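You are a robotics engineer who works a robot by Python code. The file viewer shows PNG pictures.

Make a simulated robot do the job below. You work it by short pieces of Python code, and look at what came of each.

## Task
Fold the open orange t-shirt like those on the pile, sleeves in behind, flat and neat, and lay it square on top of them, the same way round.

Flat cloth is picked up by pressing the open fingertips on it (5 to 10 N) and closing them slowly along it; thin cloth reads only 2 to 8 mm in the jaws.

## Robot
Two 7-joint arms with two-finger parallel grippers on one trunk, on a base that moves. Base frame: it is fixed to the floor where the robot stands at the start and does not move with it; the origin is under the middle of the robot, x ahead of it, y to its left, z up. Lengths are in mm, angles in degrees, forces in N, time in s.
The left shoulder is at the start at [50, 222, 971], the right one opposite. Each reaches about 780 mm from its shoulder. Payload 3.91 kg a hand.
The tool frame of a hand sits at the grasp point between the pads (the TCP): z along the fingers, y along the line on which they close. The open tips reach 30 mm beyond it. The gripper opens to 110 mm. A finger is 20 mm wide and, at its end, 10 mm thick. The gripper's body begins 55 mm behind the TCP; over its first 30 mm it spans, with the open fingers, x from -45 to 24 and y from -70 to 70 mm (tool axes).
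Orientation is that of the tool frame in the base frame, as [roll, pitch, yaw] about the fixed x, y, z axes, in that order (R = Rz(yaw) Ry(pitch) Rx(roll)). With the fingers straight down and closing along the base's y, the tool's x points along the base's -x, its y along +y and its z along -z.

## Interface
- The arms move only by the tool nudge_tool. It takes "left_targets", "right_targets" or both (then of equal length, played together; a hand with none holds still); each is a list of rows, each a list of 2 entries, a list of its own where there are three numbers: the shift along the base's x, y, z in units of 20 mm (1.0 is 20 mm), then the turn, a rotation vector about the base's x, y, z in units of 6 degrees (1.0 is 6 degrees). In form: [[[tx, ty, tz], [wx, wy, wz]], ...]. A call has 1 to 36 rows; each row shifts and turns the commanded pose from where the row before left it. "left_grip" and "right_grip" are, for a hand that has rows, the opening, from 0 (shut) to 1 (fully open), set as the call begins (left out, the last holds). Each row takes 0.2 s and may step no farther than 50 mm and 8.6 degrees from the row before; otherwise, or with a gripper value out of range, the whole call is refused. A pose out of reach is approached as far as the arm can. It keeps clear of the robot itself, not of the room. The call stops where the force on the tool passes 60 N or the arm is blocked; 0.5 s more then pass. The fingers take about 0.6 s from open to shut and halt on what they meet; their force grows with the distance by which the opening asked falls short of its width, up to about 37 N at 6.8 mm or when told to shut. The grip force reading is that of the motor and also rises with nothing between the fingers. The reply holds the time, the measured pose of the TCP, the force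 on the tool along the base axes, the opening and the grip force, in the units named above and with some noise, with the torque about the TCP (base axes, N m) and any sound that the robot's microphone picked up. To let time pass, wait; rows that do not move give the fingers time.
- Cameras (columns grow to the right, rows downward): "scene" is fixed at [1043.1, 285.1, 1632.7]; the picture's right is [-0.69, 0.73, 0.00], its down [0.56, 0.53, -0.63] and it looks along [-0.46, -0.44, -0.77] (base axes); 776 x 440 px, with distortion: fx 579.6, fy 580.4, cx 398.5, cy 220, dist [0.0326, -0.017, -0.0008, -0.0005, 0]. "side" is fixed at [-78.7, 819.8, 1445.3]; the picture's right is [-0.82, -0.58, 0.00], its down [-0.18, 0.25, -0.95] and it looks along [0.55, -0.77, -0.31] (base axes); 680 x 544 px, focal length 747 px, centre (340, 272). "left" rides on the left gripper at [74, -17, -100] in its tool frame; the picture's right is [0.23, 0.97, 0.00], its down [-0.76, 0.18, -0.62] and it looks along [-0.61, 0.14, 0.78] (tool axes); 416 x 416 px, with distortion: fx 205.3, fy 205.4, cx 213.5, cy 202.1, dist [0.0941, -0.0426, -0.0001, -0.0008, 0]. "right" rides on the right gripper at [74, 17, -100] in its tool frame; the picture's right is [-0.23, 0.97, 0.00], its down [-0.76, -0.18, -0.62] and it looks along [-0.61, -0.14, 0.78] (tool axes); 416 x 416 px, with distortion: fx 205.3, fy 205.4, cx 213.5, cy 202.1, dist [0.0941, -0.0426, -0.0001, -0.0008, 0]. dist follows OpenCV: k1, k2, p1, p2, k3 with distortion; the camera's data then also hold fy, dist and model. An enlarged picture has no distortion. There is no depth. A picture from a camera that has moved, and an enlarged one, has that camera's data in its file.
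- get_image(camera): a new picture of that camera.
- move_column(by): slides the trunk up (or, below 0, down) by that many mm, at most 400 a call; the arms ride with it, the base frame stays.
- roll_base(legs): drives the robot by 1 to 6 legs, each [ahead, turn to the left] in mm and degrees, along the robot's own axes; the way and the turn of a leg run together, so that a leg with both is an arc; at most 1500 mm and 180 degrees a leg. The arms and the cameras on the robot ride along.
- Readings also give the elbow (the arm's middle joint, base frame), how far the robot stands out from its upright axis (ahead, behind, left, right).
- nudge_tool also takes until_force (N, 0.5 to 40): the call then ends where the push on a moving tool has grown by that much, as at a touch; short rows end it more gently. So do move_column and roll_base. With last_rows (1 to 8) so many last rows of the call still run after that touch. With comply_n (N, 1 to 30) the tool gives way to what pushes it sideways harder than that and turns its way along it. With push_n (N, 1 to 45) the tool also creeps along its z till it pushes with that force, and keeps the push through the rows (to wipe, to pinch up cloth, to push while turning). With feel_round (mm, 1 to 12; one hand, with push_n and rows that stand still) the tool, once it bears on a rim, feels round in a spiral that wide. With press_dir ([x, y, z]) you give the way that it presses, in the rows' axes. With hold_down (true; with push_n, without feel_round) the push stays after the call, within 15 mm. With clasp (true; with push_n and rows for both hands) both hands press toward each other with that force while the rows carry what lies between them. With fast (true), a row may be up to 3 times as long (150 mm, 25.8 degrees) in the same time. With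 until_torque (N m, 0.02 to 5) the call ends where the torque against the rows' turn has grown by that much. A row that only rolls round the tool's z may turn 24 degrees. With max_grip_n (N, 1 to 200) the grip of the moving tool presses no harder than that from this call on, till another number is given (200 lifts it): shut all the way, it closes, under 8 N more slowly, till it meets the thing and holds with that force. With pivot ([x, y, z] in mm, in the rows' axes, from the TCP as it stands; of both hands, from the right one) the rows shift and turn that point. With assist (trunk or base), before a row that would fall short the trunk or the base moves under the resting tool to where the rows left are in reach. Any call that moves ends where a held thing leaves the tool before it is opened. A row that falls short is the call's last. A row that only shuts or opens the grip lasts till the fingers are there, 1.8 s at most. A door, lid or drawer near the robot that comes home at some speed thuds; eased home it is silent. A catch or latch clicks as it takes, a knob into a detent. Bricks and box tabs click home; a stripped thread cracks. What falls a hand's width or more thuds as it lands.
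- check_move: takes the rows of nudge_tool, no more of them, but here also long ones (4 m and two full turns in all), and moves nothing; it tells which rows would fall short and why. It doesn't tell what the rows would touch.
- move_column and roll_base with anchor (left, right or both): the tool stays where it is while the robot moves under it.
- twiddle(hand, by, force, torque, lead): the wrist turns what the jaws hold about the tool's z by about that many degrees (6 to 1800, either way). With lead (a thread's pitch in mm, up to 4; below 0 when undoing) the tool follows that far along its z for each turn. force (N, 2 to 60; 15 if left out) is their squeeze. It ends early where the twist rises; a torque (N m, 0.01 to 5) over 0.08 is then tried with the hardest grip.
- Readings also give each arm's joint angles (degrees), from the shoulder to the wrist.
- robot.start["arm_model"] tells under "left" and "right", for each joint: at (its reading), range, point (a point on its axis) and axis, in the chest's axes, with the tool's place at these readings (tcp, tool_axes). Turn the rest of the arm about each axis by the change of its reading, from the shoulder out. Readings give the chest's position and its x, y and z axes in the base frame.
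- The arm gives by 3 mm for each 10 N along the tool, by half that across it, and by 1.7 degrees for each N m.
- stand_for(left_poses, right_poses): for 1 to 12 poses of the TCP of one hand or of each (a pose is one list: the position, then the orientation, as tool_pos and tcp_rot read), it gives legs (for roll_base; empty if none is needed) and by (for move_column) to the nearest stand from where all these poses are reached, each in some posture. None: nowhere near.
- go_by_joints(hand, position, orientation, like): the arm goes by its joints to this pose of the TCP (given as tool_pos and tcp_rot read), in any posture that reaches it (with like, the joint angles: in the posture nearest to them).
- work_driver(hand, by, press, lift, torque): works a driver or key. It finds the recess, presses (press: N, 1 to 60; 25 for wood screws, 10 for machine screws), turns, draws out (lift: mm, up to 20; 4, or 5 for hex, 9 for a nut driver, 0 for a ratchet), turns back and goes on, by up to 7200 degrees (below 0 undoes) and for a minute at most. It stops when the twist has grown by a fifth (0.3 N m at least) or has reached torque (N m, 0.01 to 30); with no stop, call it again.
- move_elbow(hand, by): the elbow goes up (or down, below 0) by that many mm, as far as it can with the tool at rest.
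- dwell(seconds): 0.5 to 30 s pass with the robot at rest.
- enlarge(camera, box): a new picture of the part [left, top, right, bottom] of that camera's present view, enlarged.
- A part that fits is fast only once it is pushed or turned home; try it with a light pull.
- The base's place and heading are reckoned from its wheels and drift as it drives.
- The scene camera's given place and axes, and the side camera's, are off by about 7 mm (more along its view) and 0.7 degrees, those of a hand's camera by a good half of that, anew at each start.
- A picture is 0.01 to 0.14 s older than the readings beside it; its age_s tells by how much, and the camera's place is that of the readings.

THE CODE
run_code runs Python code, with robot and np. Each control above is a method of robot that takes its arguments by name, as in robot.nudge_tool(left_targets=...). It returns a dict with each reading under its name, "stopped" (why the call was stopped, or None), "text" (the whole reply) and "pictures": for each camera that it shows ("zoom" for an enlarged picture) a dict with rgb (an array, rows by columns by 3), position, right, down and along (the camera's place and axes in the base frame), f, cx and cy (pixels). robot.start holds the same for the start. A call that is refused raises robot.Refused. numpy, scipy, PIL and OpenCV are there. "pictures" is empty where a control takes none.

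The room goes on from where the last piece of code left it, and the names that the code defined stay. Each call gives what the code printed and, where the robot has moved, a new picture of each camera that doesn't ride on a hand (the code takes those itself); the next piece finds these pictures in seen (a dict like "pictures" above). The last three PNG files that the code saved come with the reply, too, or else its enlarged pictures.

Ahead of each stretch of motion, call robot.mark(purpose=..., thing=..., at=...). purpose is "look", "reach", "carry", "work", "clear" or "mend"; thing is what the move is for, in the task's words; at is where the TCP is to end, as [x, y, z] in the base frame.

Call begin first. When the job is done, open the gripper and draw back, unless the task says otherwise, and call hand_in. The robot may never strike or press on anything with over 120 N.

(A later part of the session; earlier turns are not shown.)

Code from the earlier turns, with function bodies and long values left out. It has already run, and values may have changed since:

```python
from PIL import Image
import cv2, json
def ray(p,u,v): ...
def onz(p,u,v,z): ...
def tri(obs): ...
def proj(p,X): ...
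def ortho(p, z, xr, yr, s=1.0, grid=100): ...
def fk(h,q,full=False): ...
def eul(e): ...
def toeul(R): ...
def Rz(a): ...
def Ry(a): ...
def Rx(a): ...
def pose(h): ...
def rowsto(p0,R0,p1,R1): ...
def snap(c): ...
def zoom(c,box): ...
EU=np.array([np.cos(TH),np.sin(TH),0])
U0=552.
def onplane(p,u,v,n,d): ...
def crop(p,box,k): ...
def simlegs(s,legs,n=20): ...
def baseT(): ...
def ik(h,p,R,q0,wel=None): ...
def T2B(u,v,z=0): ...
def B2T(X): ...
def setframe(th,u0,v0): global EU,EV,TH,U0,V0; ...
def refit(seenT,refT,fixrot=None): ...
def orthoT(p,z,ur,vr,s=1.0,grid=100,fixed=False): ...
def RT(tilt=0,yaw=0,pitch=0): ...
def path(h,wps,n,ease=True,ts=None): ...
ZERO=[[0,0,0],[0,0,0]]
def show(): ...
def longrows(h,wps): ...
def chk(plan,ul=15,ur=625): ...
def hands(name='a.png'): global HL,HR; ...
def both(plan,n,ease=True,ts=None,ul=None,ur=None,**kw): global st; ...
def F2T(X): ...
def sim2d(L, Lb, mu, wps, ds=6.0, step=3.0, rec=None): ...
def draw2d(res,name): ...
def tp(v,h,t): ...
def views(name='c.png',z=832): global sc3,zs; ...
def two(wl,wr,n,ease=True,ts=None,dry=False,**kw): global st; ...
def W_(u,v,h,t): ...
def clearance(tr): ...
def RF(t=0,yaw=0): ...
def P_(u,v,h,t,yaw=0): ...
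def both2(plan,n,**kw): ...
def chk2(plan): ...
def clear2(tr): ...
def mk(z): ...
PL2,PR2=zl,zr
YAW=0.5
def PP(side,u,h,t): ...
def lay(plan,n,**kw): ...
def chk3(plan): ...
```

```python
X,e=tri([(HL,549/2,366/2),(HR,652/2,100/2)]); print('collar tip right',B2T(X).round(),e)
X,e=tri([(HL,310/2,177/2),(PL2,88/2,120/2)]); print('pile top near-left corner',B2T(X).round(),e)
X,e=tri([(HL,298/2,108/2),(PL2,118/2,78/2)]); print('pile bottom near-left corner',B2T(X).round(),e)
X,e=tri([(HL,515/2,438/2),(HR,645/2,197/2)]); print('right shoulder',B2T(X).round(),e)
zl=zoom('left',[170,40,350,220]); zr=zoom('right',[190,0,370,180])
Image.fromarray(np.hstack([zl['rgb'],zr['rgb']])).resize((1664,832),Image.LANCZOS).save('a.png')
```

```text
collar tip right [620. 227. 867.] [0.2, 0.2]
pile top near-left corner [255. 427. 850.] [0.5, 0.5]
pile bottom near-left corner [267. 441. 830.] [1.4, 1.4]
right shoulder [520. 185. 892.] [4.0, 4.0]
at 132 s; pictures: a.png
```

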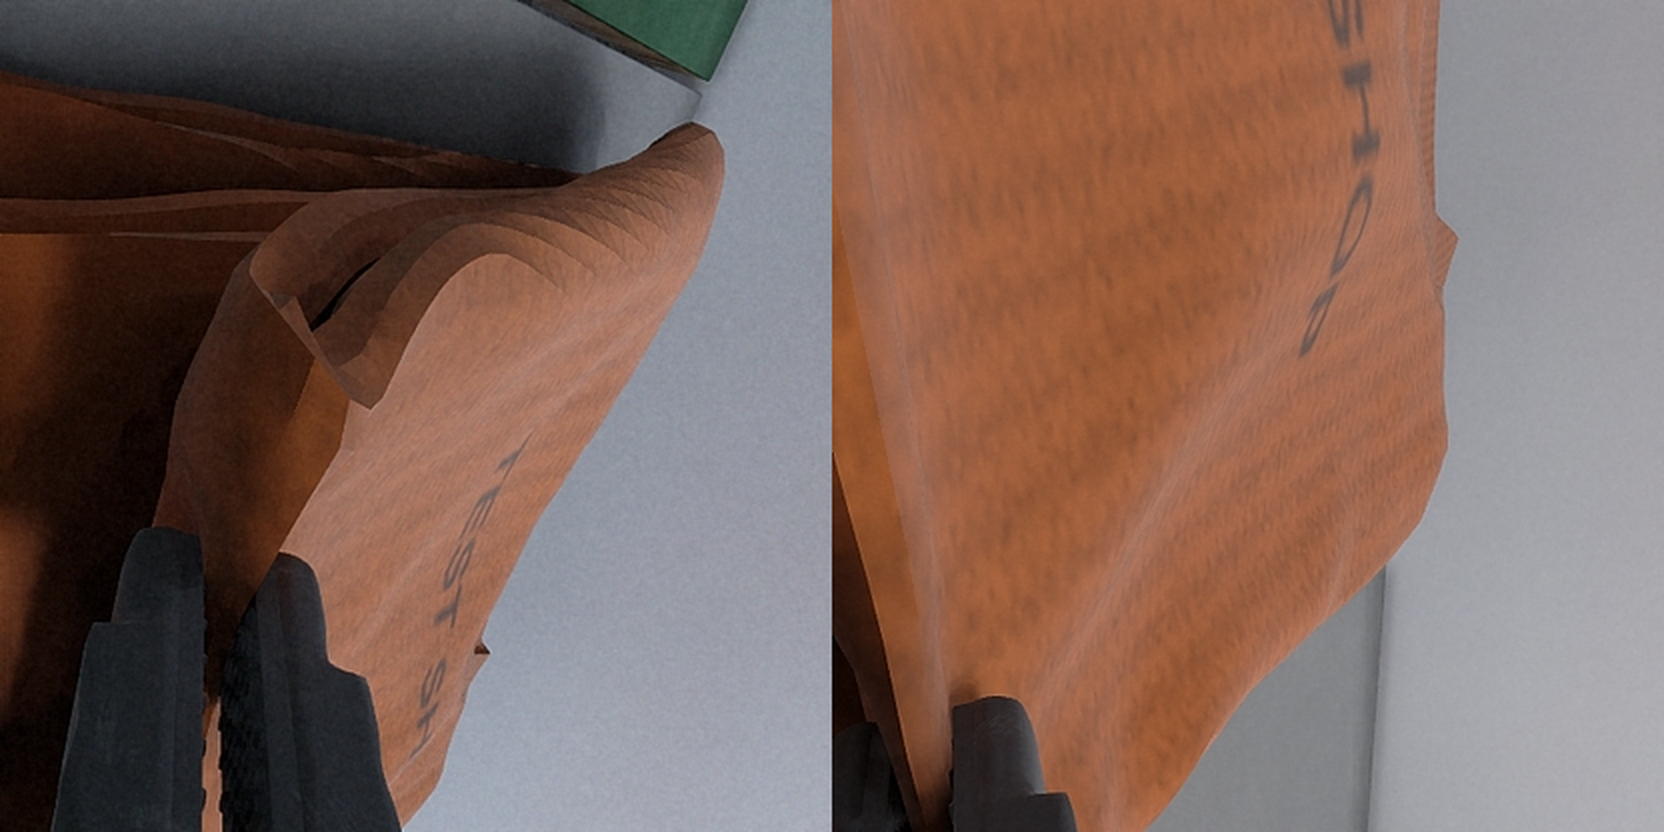

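```python
print(chk3([(264,54,50),(230,62,47),(215,130,32),(240,330,12)]))
ok=lay([(264,54,50)],3,ease=False)
if ok:
    robot.mark(purpose='clear',thing='folded orange t-shirt on the pile',at=list(map(float,T2B(235,216,1190))))
    st=robot.nudge_tool(left_targets=[ZERO]*3,right_targets=[ZERO]*3,left_grip=0.24,right_grip=0.24,max_grip_n=200); show()
    hands()
```

```text
every row is in reach
left T [240.9 385.3 895.9] z-axis [ 0.77  0.01 -0.64] F [ 2.7 -1.3  1.8] open 5.6 gf 34.0 elbow [ 126.  655. 1112.] q [  72.   27. -114.  121.   10.  -87.   20.]
right T [241.6 214.9 895.3] z-axis [ 0.77  0.01 -0.64] F [ 0.7 -0.7  3.1] open 7.0 gf 30.5 elbow [ 183.    4. 1198.] q [  92.   20. -136.  125. -164.   84.   44.]
t 133.9 stopped None chest z 1204.3 ["left joints allow a turn about the tool's z of: [230.0, -220.0]", "right joints allow a turn about the tool's z of: [130.0, -230.0]"]
left T [240.9 385.3 895.9] z-axis [ 0.77  0.01 -0.64] F [ 1.9 -1.   1.8] open 26.6 gf 0.0 elbow [ 126.  655. 1112.] q [  72.   27. -114.  121.   10.  -87.   20.]
right T [241.6 214.8 894.4] z-axis [ 0.77  0.01 -0.64] F [ 0.2 -0.5  2.4] open 26.9 gf 0.1 elbow [ 183.    4. 1197.] q [  91.   20. -136.  125. -164.   84.   44.]
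t 139.5 stopped None chest z 1204.3 ["left joints allow a turn about the tool's z of: [230.0, -220.0]", "right joints allow a turn about the tool's z of: [130.0, -230.0]"]
at 140 s; pictures: scene, side, a.png
```

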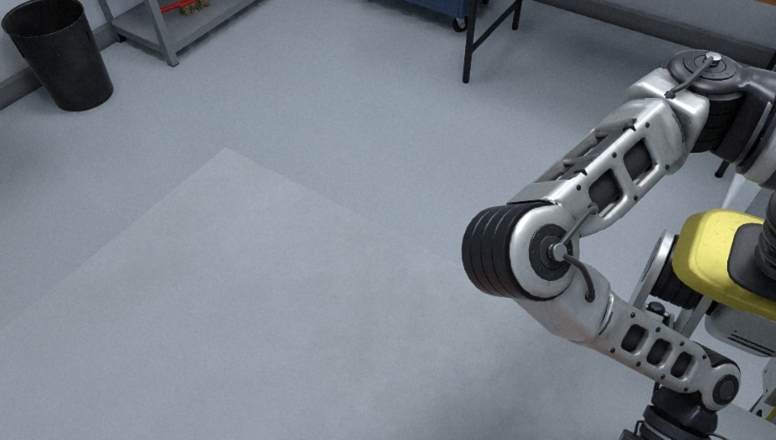

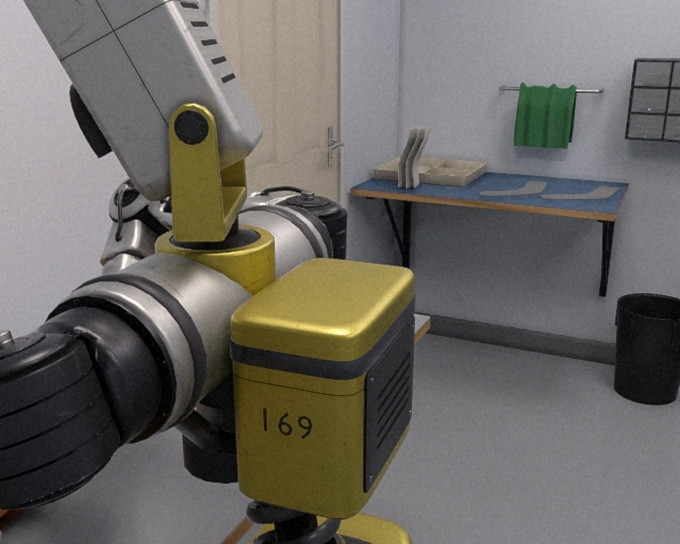

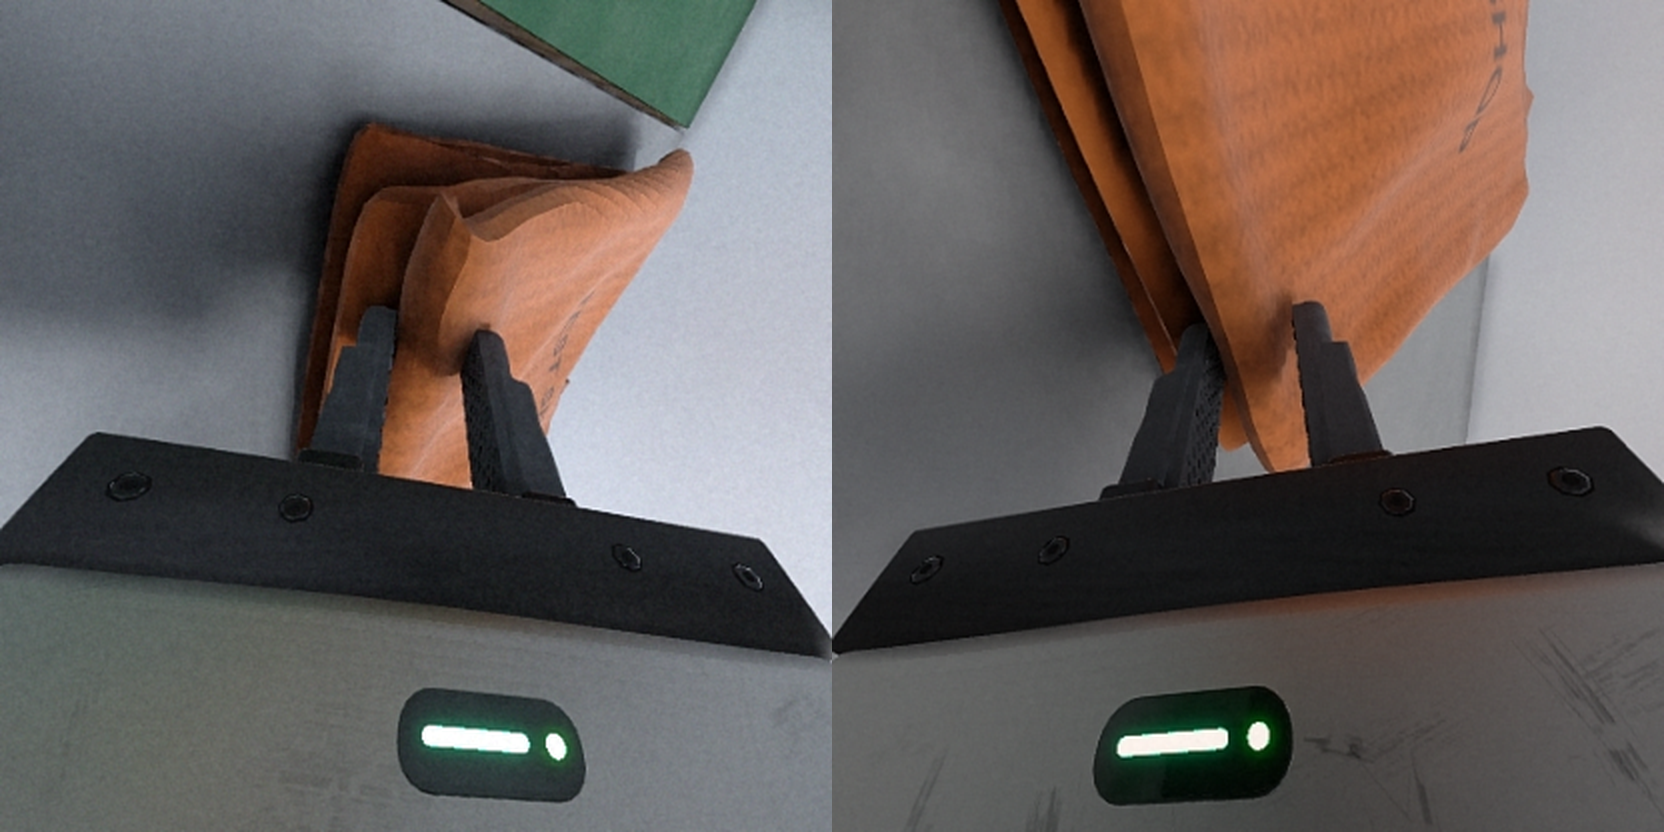

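```python
lay([(228,70,47),(212,135,32),(235,330,14)],18,ts=[0,.25,.5,1])
hands()
zl=zoom('left',[110,0,390,280]); zr=zoom('right',[110,0,390,280])
Image.fromarray(np.hstack([zl['rgb'],zr['rgb']])).resize((1664,832),Image.LANCZOS).save('a.png')
Image.fromarray(np.hstack([orthoT(zl,875,(200,700),(100,500),0.6,20),orthoT(zr,875,(200,700),(100,500),0.6,20)])).save('b.png')
```

```text
left T [ 226.7  385.1 1180.9] z-axis [ 0.24 -0.   -0.97] F [-0.6 -1.7 -0.9] open 26.6 gf 0.1 elbow [ 125.  660. 1294.] q [ 108.   28.  -79.  109.   98. -101.  -10.]
right T [ 228.2  214.8 1181.7] z-axis [ 0.24 -0.   -0.97] F [-0.2 -0.8  0.2] open 26.9 gf 0.0 elbow [ 105.  -64. 1358.] q [ 128.   35. -100.  113.  -71.   86.  -12.]
t 143.7 stopped None chest z 1204.7 ["left joints allow a turn about the tool's z of: [160.0, -180.0]", "right joints allow a turn about the tool's z of: [210.0, -160.0]"]
at 144 s; pictures: scene, side, a.png, b.png
```

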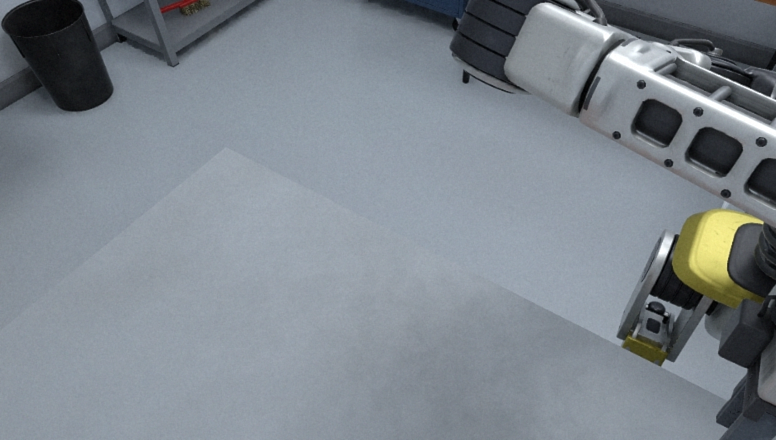

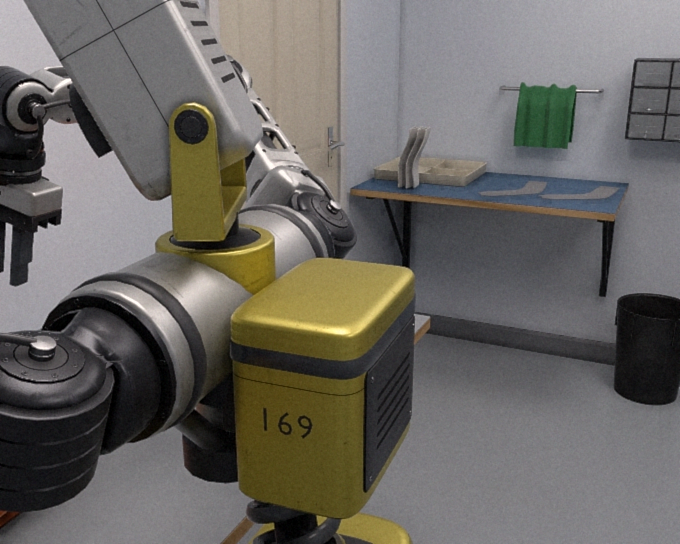

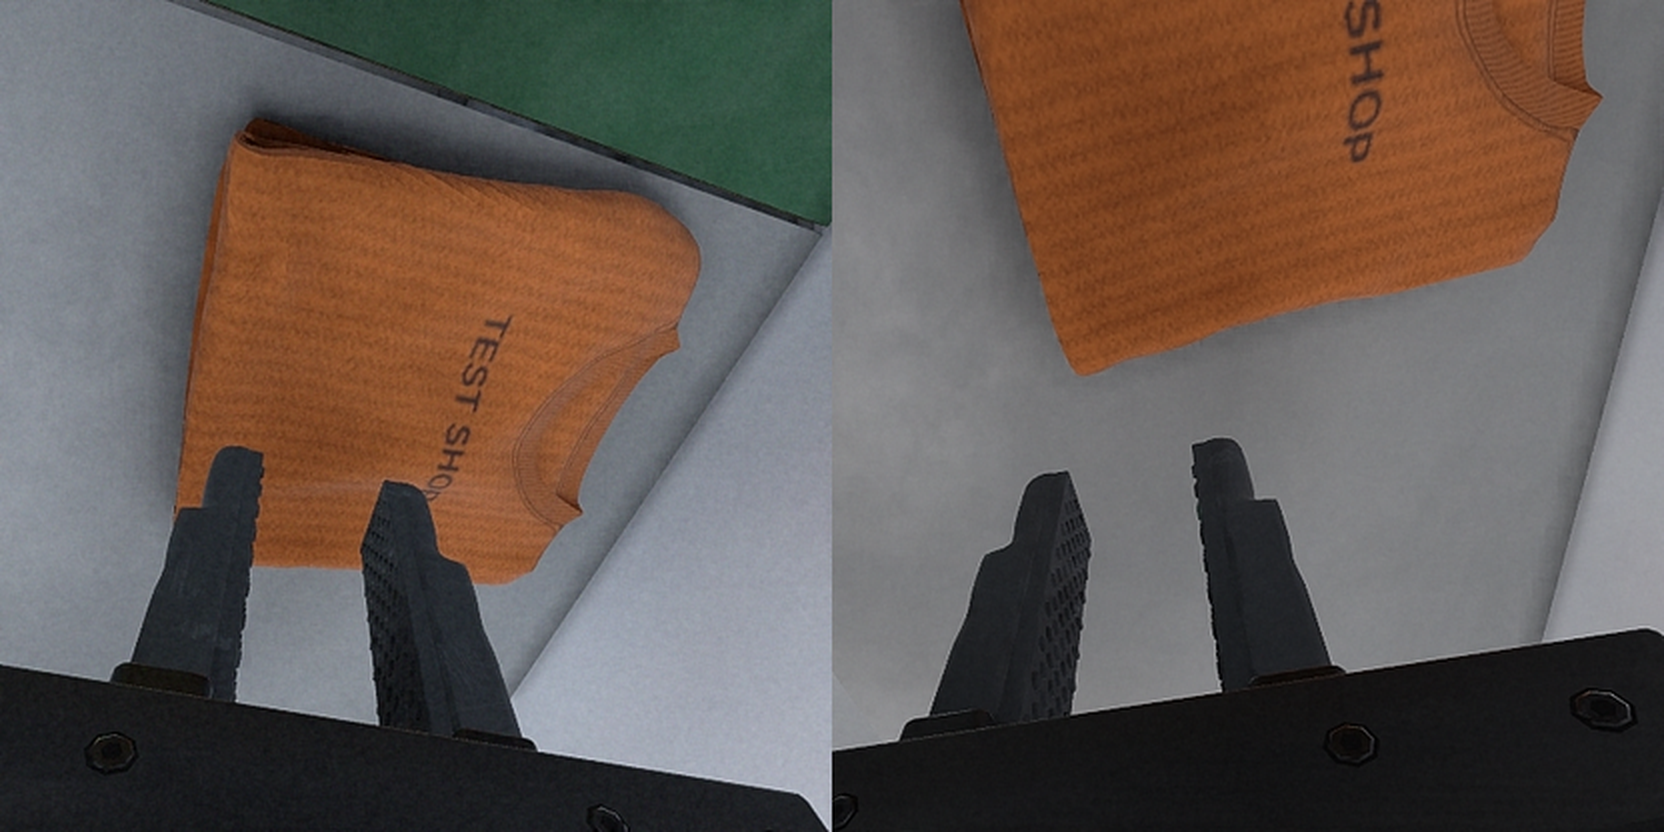

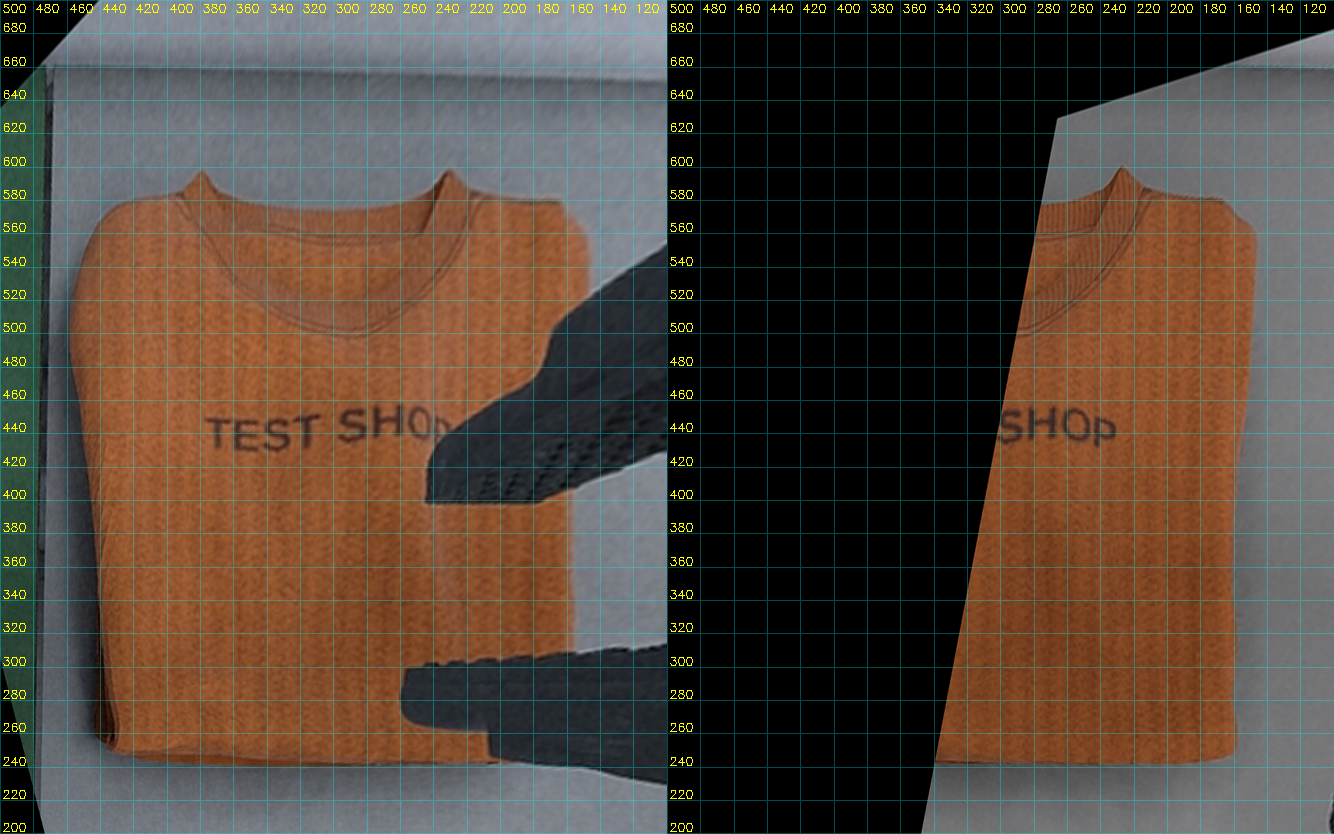

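```python
def camat(h,tcpT,R):
    p=T2B(*tcpT);M=R.as_matrix();s=-1 if h=='left' else 1
    ref=HL if h=='left' else HR; p0,R0=pose(h);M0=R0.as_matrix()
    c=dict(ref); c['position']=p+M@(M0.T@(ref['position']-p0))
    for k in('right','down','along'): c[k]=M@(M0.T@ref[k])
    return c
cl=camat('left',(240.9,385.3,895.9),RF(50,YAW)); cr=camat('right',(241.6,214.8,894.4),RF(50,YAW))
print(B2T(cl['position']).round(),B2T(cr['position']).round())
for px in[(680,149),(691,160),(688,190),(660,230),(620,290),(590,335),(570,372),(640,168)]:
    print('L',px,[B2T(onplane(cl,px[0]/2,px[1]/2,EU,U0+u)).round()[1:].tolist() for u in(460,510,560)])
for px in[(692,20),(695,130),(697,185),(680,222),(650,258),(600,310)]:
    print('R',px,[B2T(onplane(cr,px[0]/2,px[1]/2,EU,U0+u)).round()[1:].tolist() for u in(460,510,560)])
for nm,a,b in[('collar tip',(582,513),(1602,97)),('H',(455,463),(1365,48)),('S',(460,436),(1363,14)),('shoulder',(534,570),(1556,219)),('neck front',(513,452),(1458,0))]:
    X,e=tri([(zl,a[0]/2,a[1]/2),(zr,(b[0]-832)/2,b[1]/2)]); print(nm,B2T(X).round(),e)
z1=zoom('left',[175,25,275,125]); z2=zoom('left',[260,45,360,145])
Image.fromarray(np.hstack([z1['rgb'],z2['rgb']])).resize((1664,832),Image.LANCZOS).save('a.png')
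```

```text
[153. 458. 948.] [175. 287. 972.]
L (680, 149) [[457.0, 882.0], [457.0, 871.0], [456.0, 860.0]]
L (691, 160) [[454.0, 890.0], [453.0, 880.0], [452.0, 871.0]]
L (688, 190) [[440.0, 897.0], [438.0, 888.0], [435.0, 880.0]]
L (660, 230) [[418.0, 894.0], [411.0, 886.0], [404.0, 877.0]]
L (620, 290) [[378.0, 891.0], [364.0, 882.0], [351.0, 873.0]]
L (590, 335) [[341.0, 888.0], [322.0, 879.0], [303.0, 869.0]]
L (570, 372) [[308.0, 889.0], [284.0, 879.0], [259.0, 870.0]]
L (640, 168) [[443.0, 866.0], [441.0, 853.0], [438.0, 839.0]]
R (692, 20) [[276.0, 894.0], [275.0, 880.0], [273.0, 867.0]]
R (695, 130) [[232.0, 902.0], [222.0, 890.0], [212.0, 877.0]]
R (697, 185) [[205.0, 907.0], [191.0, 896.0], [177.0, 884.0]]
R (680, 222) [[186.0, 902.0], [168.0, 889.0], [151.0, 877.0]]
R (650, 258) [[164.0, 888.0], [143.0, 873.0], [121.0, 858.0]]
R (600, 310) [[124.0, 858.0], [95.0, 838.0], [66.0, 818.0]]
collar tip [608. 226. 867.] [0.4, 0.4]
H [428. 282. 910.] [1.5, 1.5]
S [436. 295. 893.] [0.7, 0.7]
shoulder [580. 167. 878.] [0.1, 0.1]
neck front [483. 290. 898.] [0.7, 0.7]
at 144 s; pictures: a.png
```

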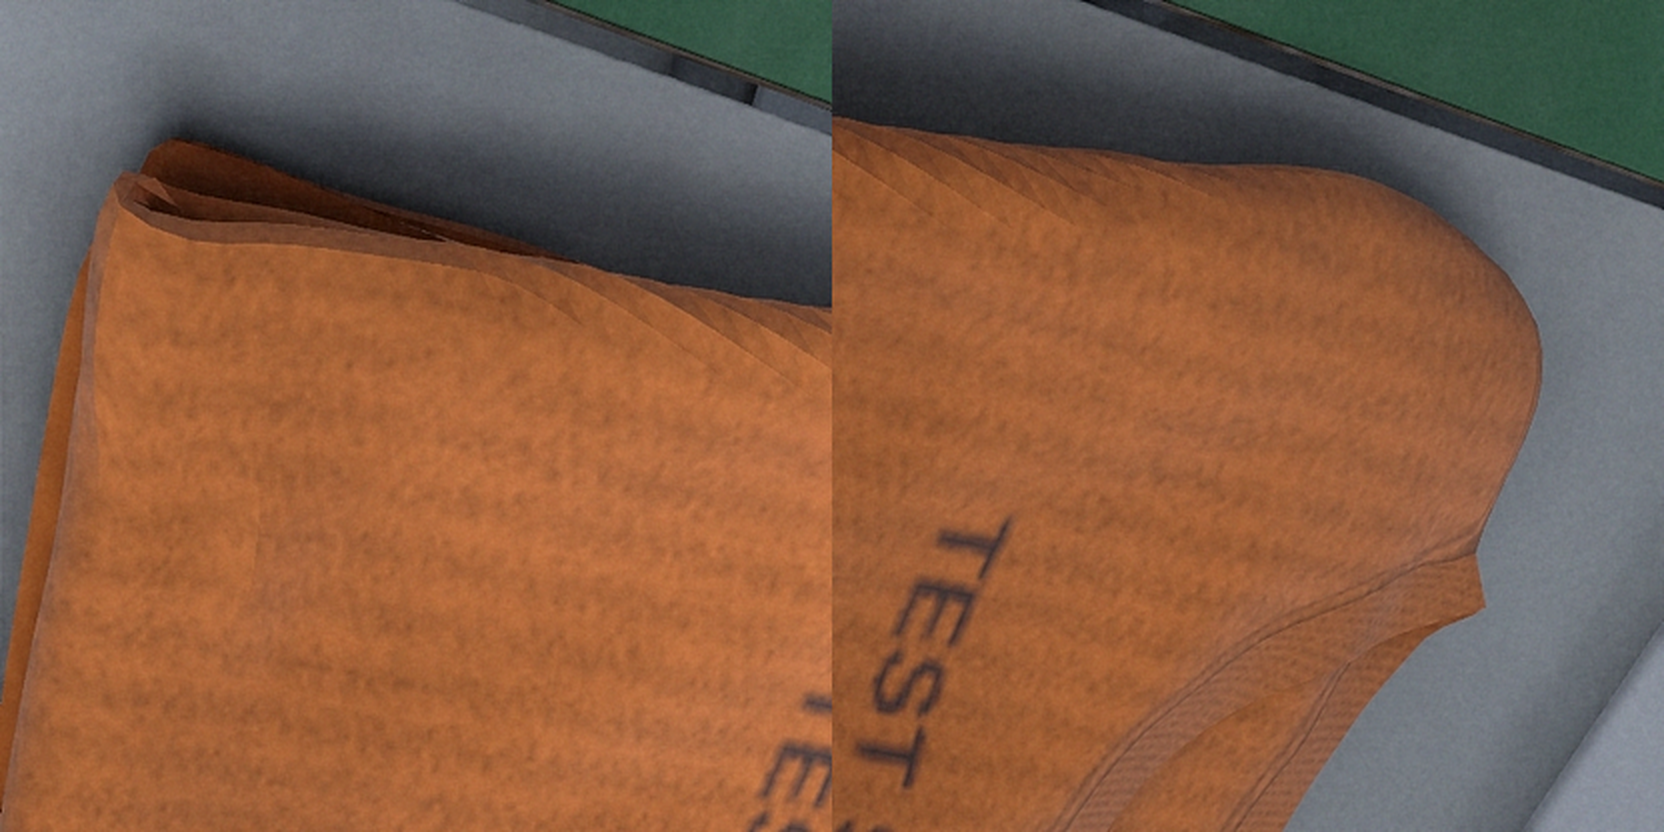

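```python
from scipy.ndimage import gaussian_filter
def tiles(c,boxes): return [zoom(c,b) for b in boxes]
TL=tiles('left',[[160,90,260,190],[230,100,330,200]]); TR=tiles('right',[[150,0,280,130],[250,0,380,130]])
def mosaic(T,z,ur,vr,s):
    acc=0;w=0
    for t in T:
        o=orthoT(t,z,ur,vr,s,0).astype(float);m=(o.sum(2)>0)*1.;m=cv2.erode(m,np.ones((5,5)));acc=acc+o*m[...,None];w=w+m
    return acc/np.maximum(w,1)[...,None],w>0
ur,vr,s=(230,620),(140,320),1.0
zsw=np.arange(855,925,1.5);cost=[]
for z_ in zsw:
    A,ma=mosaic(TL,z_,ur,vr,s);B,mb=mosaic(TR,z_,ur,vr,s)
    m=ma&mb&(A[...,0]>1.5*A[...,2])&(B[...,0]>1.5*B[...,2])
    a=np.log(A[...,0]+1);b=np.log(B[...,0]+1);mf=m*1.
    def hp(x): return (gaussian_filter(x*mf,1.2)/(gaussian_filter(mf,1.2)+1e-6)-gaussian_filter(x*mf,5)/(gaussian_filter(mf,5)+1e-6))*mf
    a=hp(a);b=hp(b);g=lambda x:gaussian_filter(x,11)
    cost.append(np.where(g(mf)>0.35,g(a*b)/np.sqrt(g(a*a)*g(b*b)+1e-12),-1))
cost=np.array(cost);H=zsw[cost.argmax(0)];Q=cost.max(0)
print('     ',[vr[1]-j for j in range(30,175,20)])
for i in range(30,380,25): print(ur[1]-i,[f'{H[i,j]:.0f}({Q[i,j]:.1f})' for j in range(30,175,20)])
```

```text
[290, 270, 250, 230, 210, 190, 170, 150]
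590 ['855(-1.0)', '861(0.5)', '868(0.9)', '868(0.9)', '872(0.8)', '870(0.8)', '867(0.6)', '855(0.1)']
565 ['855(-1.0)', '868(0.7)', '870(0.8)', '870(0.7)', '874(0.8)', '876(0.9)', '879(0.9)', '876(0.4)']
540 ['855(-1.0)', '870(0.8)', '874(0.6)', '878(0.8)', '876(0.9)', '876(0.9)', '879(0.9)', '880(0.9)']
515 ['870(0.6)', '880(0.7)', '882(0.9)', '879(0.9)', '876(0.9)', '876(0.9)', '879(0.8)', '864(-0.3)']
490 ['885(0.8)', '886(0.8)', '884(0.7)', '879(0.8)', '876(0.9)', '874(0.7)', '874(0.4)', '855(-1.0)']
465 ['891(0.9)', '891(0.9)', '888(0.5)', '903(0.6)', '876(0.8)', '876(0.7)', '855(-1.0)', '855(-1.0)']
440 ['891(0.9)', '892(0.9)', '892(0.6)', '924(0.5)', '924(0.4)', '855(-1.0)', '855(-1.0)', '855(-1.0)']
415 ['891(0.9)', '892(0.9)', '892(0.6)', '856(0.2)', '855(-1.0)', '855(-1.0)', '855(-1.0)', '855(-1.0)']
390 ['886(0.8)', '891(0.7)', '858(0.3)', '879(0.4)', '879(0.6)', '879(0.4)', '855(0.2)', '855(0.4)']
365 ['882(0.8)', '886(0.7)', '886(0.6)', '879(0.4)', '878(0.8)', '879(0.8)', '885(0.7)', '856(0.5)']
340 ['878(0.9)', '882(0.8)', '884(0.8)', '879(0.6)', '876(0.9)', '879(0.8)', '884(0.8)', '858(0.4)']
315 ['876(1.0)', '878(0.9)', '880(0.7)', '878(0.6)', '879(0.7)', '879(0.7)', '884(0.5)', '855(-1.0)']
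290 ['878(0.9)', '876(0.8)', '874(0.7)', '924(0.2)', '922(-0.0)', '855(-1.0)', '855(-1.0)', '855(-1.0)']
265 ['882(0.8)', '880(0.7)', '882(0.6)', '856(0.4)', '856(0.4)', '855(-1.0)', '855(-1.0)', '855(-1.0)']
at 144 s; pictures: 219_zoom.png, 220_zoom.png, 221_zoom.png
```

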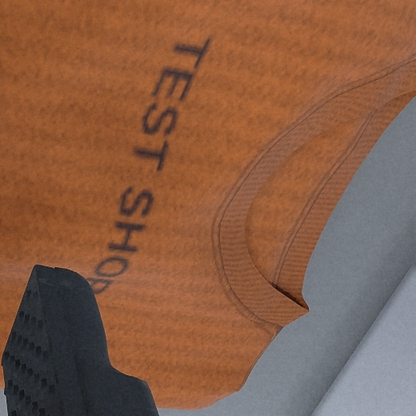

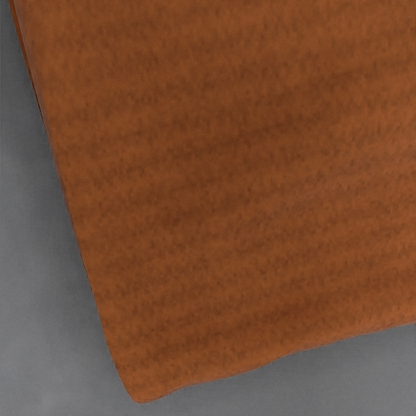

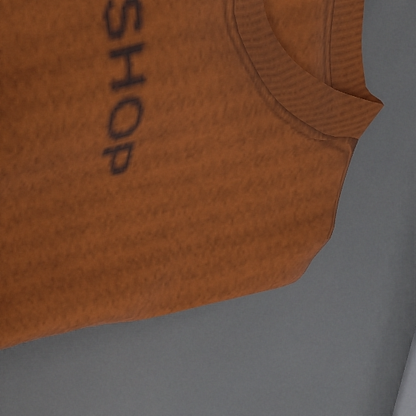

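```python
robot.mark(purpose='clear',thing='folded orange t-shirt on the pile',at=list(map(float,T2B(185,130,1190))))
two([P_(190,440,340,12)],[P_(190,130,340,12)],7,left_grip=1,right_grip=1)
hands()
zl=zoom('left',[130,40,400,310]); Image.fromarray(zl['rgb']).resize((832,832),Image.LANCZOS).save('b.png')
```

```text
left T [ 183.6  440.1 1191.7] z-axis [ 0.21  0.   -0.98] F [ 1.6 -2.4  0.6] open 109.9 gf 0.1 elbow [  86.  711. 1302.] q [ 113.   40.  -79.  119.  107. -102.  -11.]
right T [ 182.8  130.3 1191.6] z-axis [ 0.21 -0.   -0.98] F [-0.2 -0.6  0.9] open 109.9 gf 0.1 elbow [  47. -139. 1335.] q [ 134.   54. -100.  125.  -66.   93.  -17.]
t 145.6 stopped None chest z 1204.2 ["left joints allow a turn about the tool's z of: [160.0, -190.0]", "right joints allow a turn about the tool's z of: [200.0, -160.0]"]
at 146 s; pictures: scene, side, a.png, b.png
```

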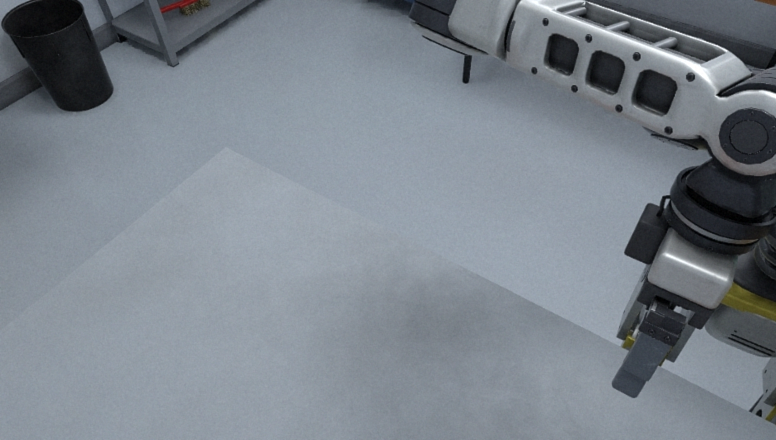

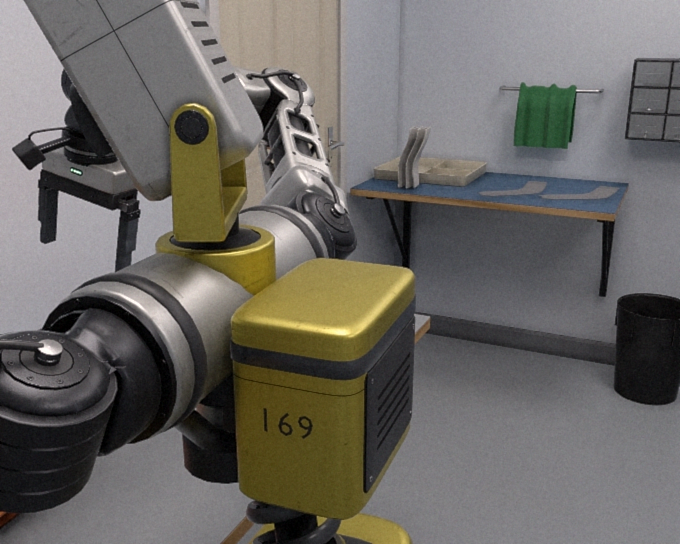

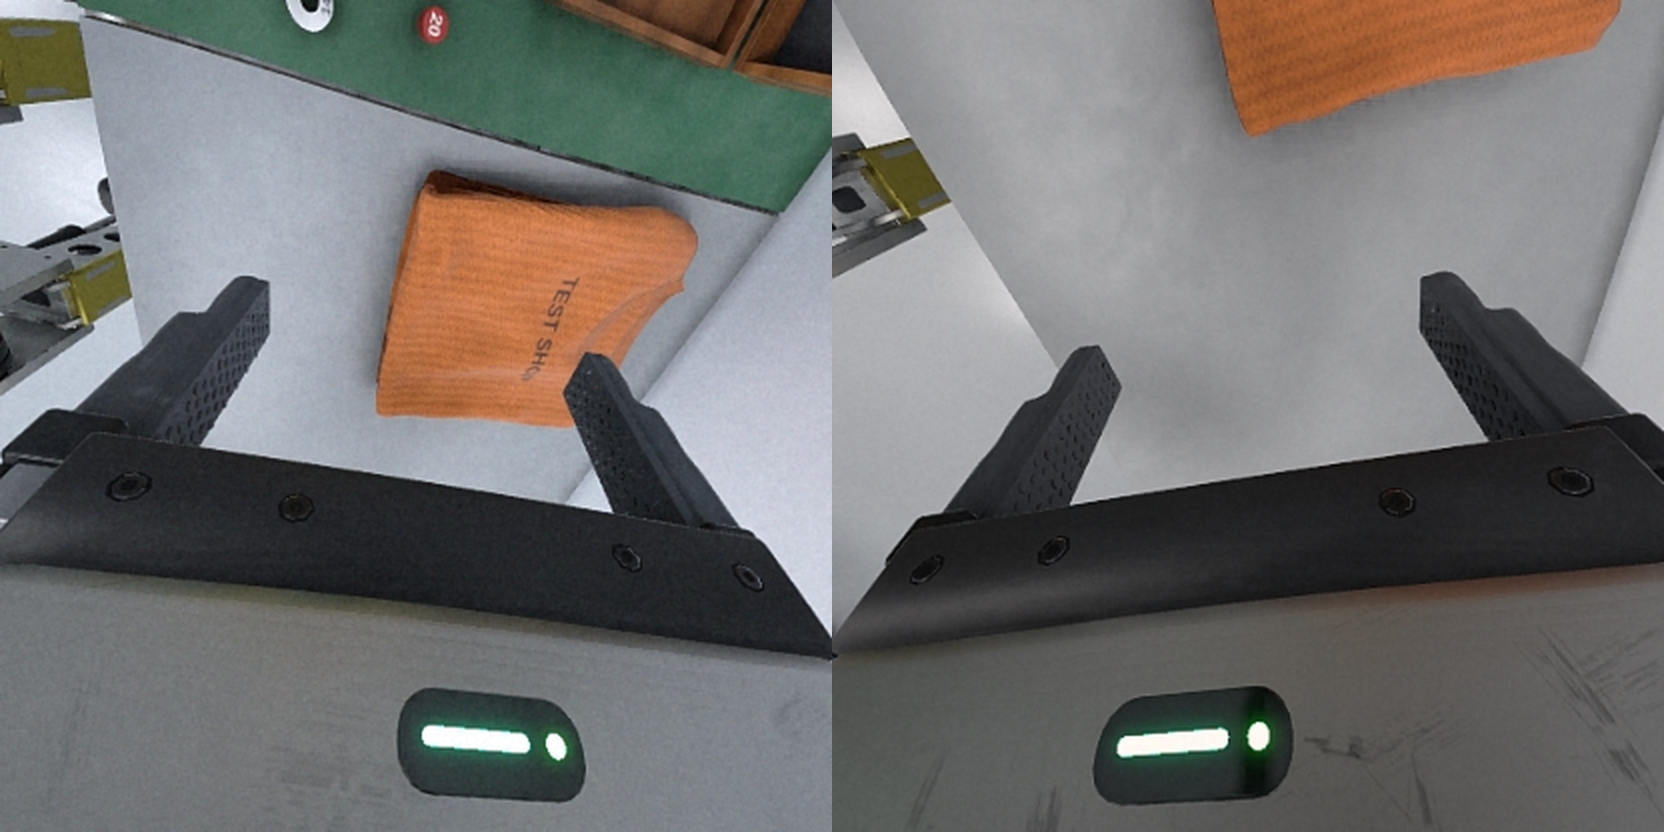

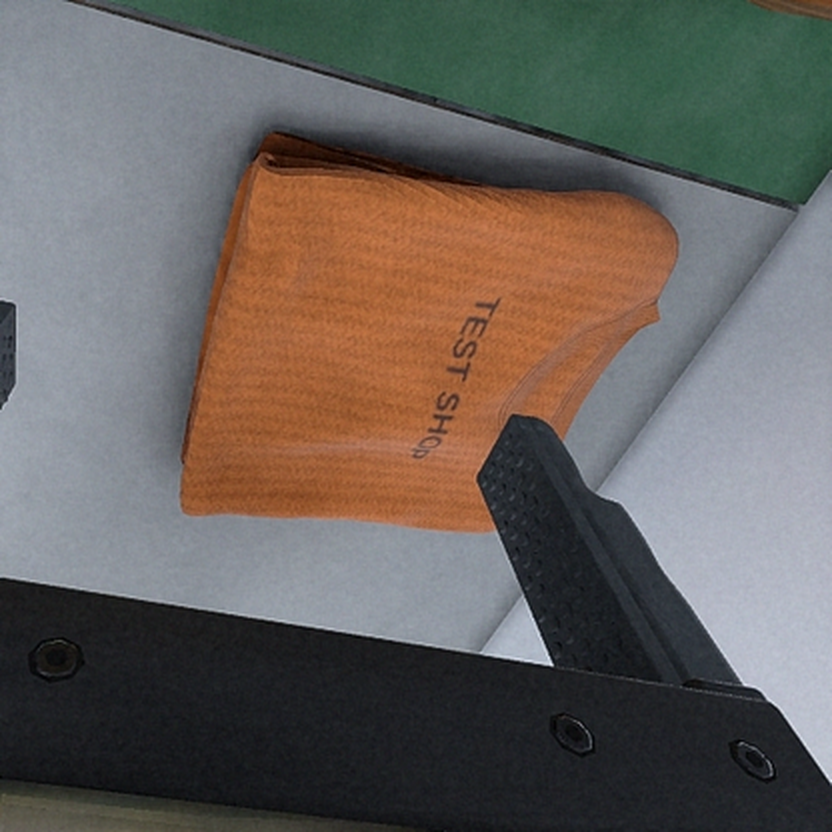

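Request:
hand_in()

```text
Handed in.
```

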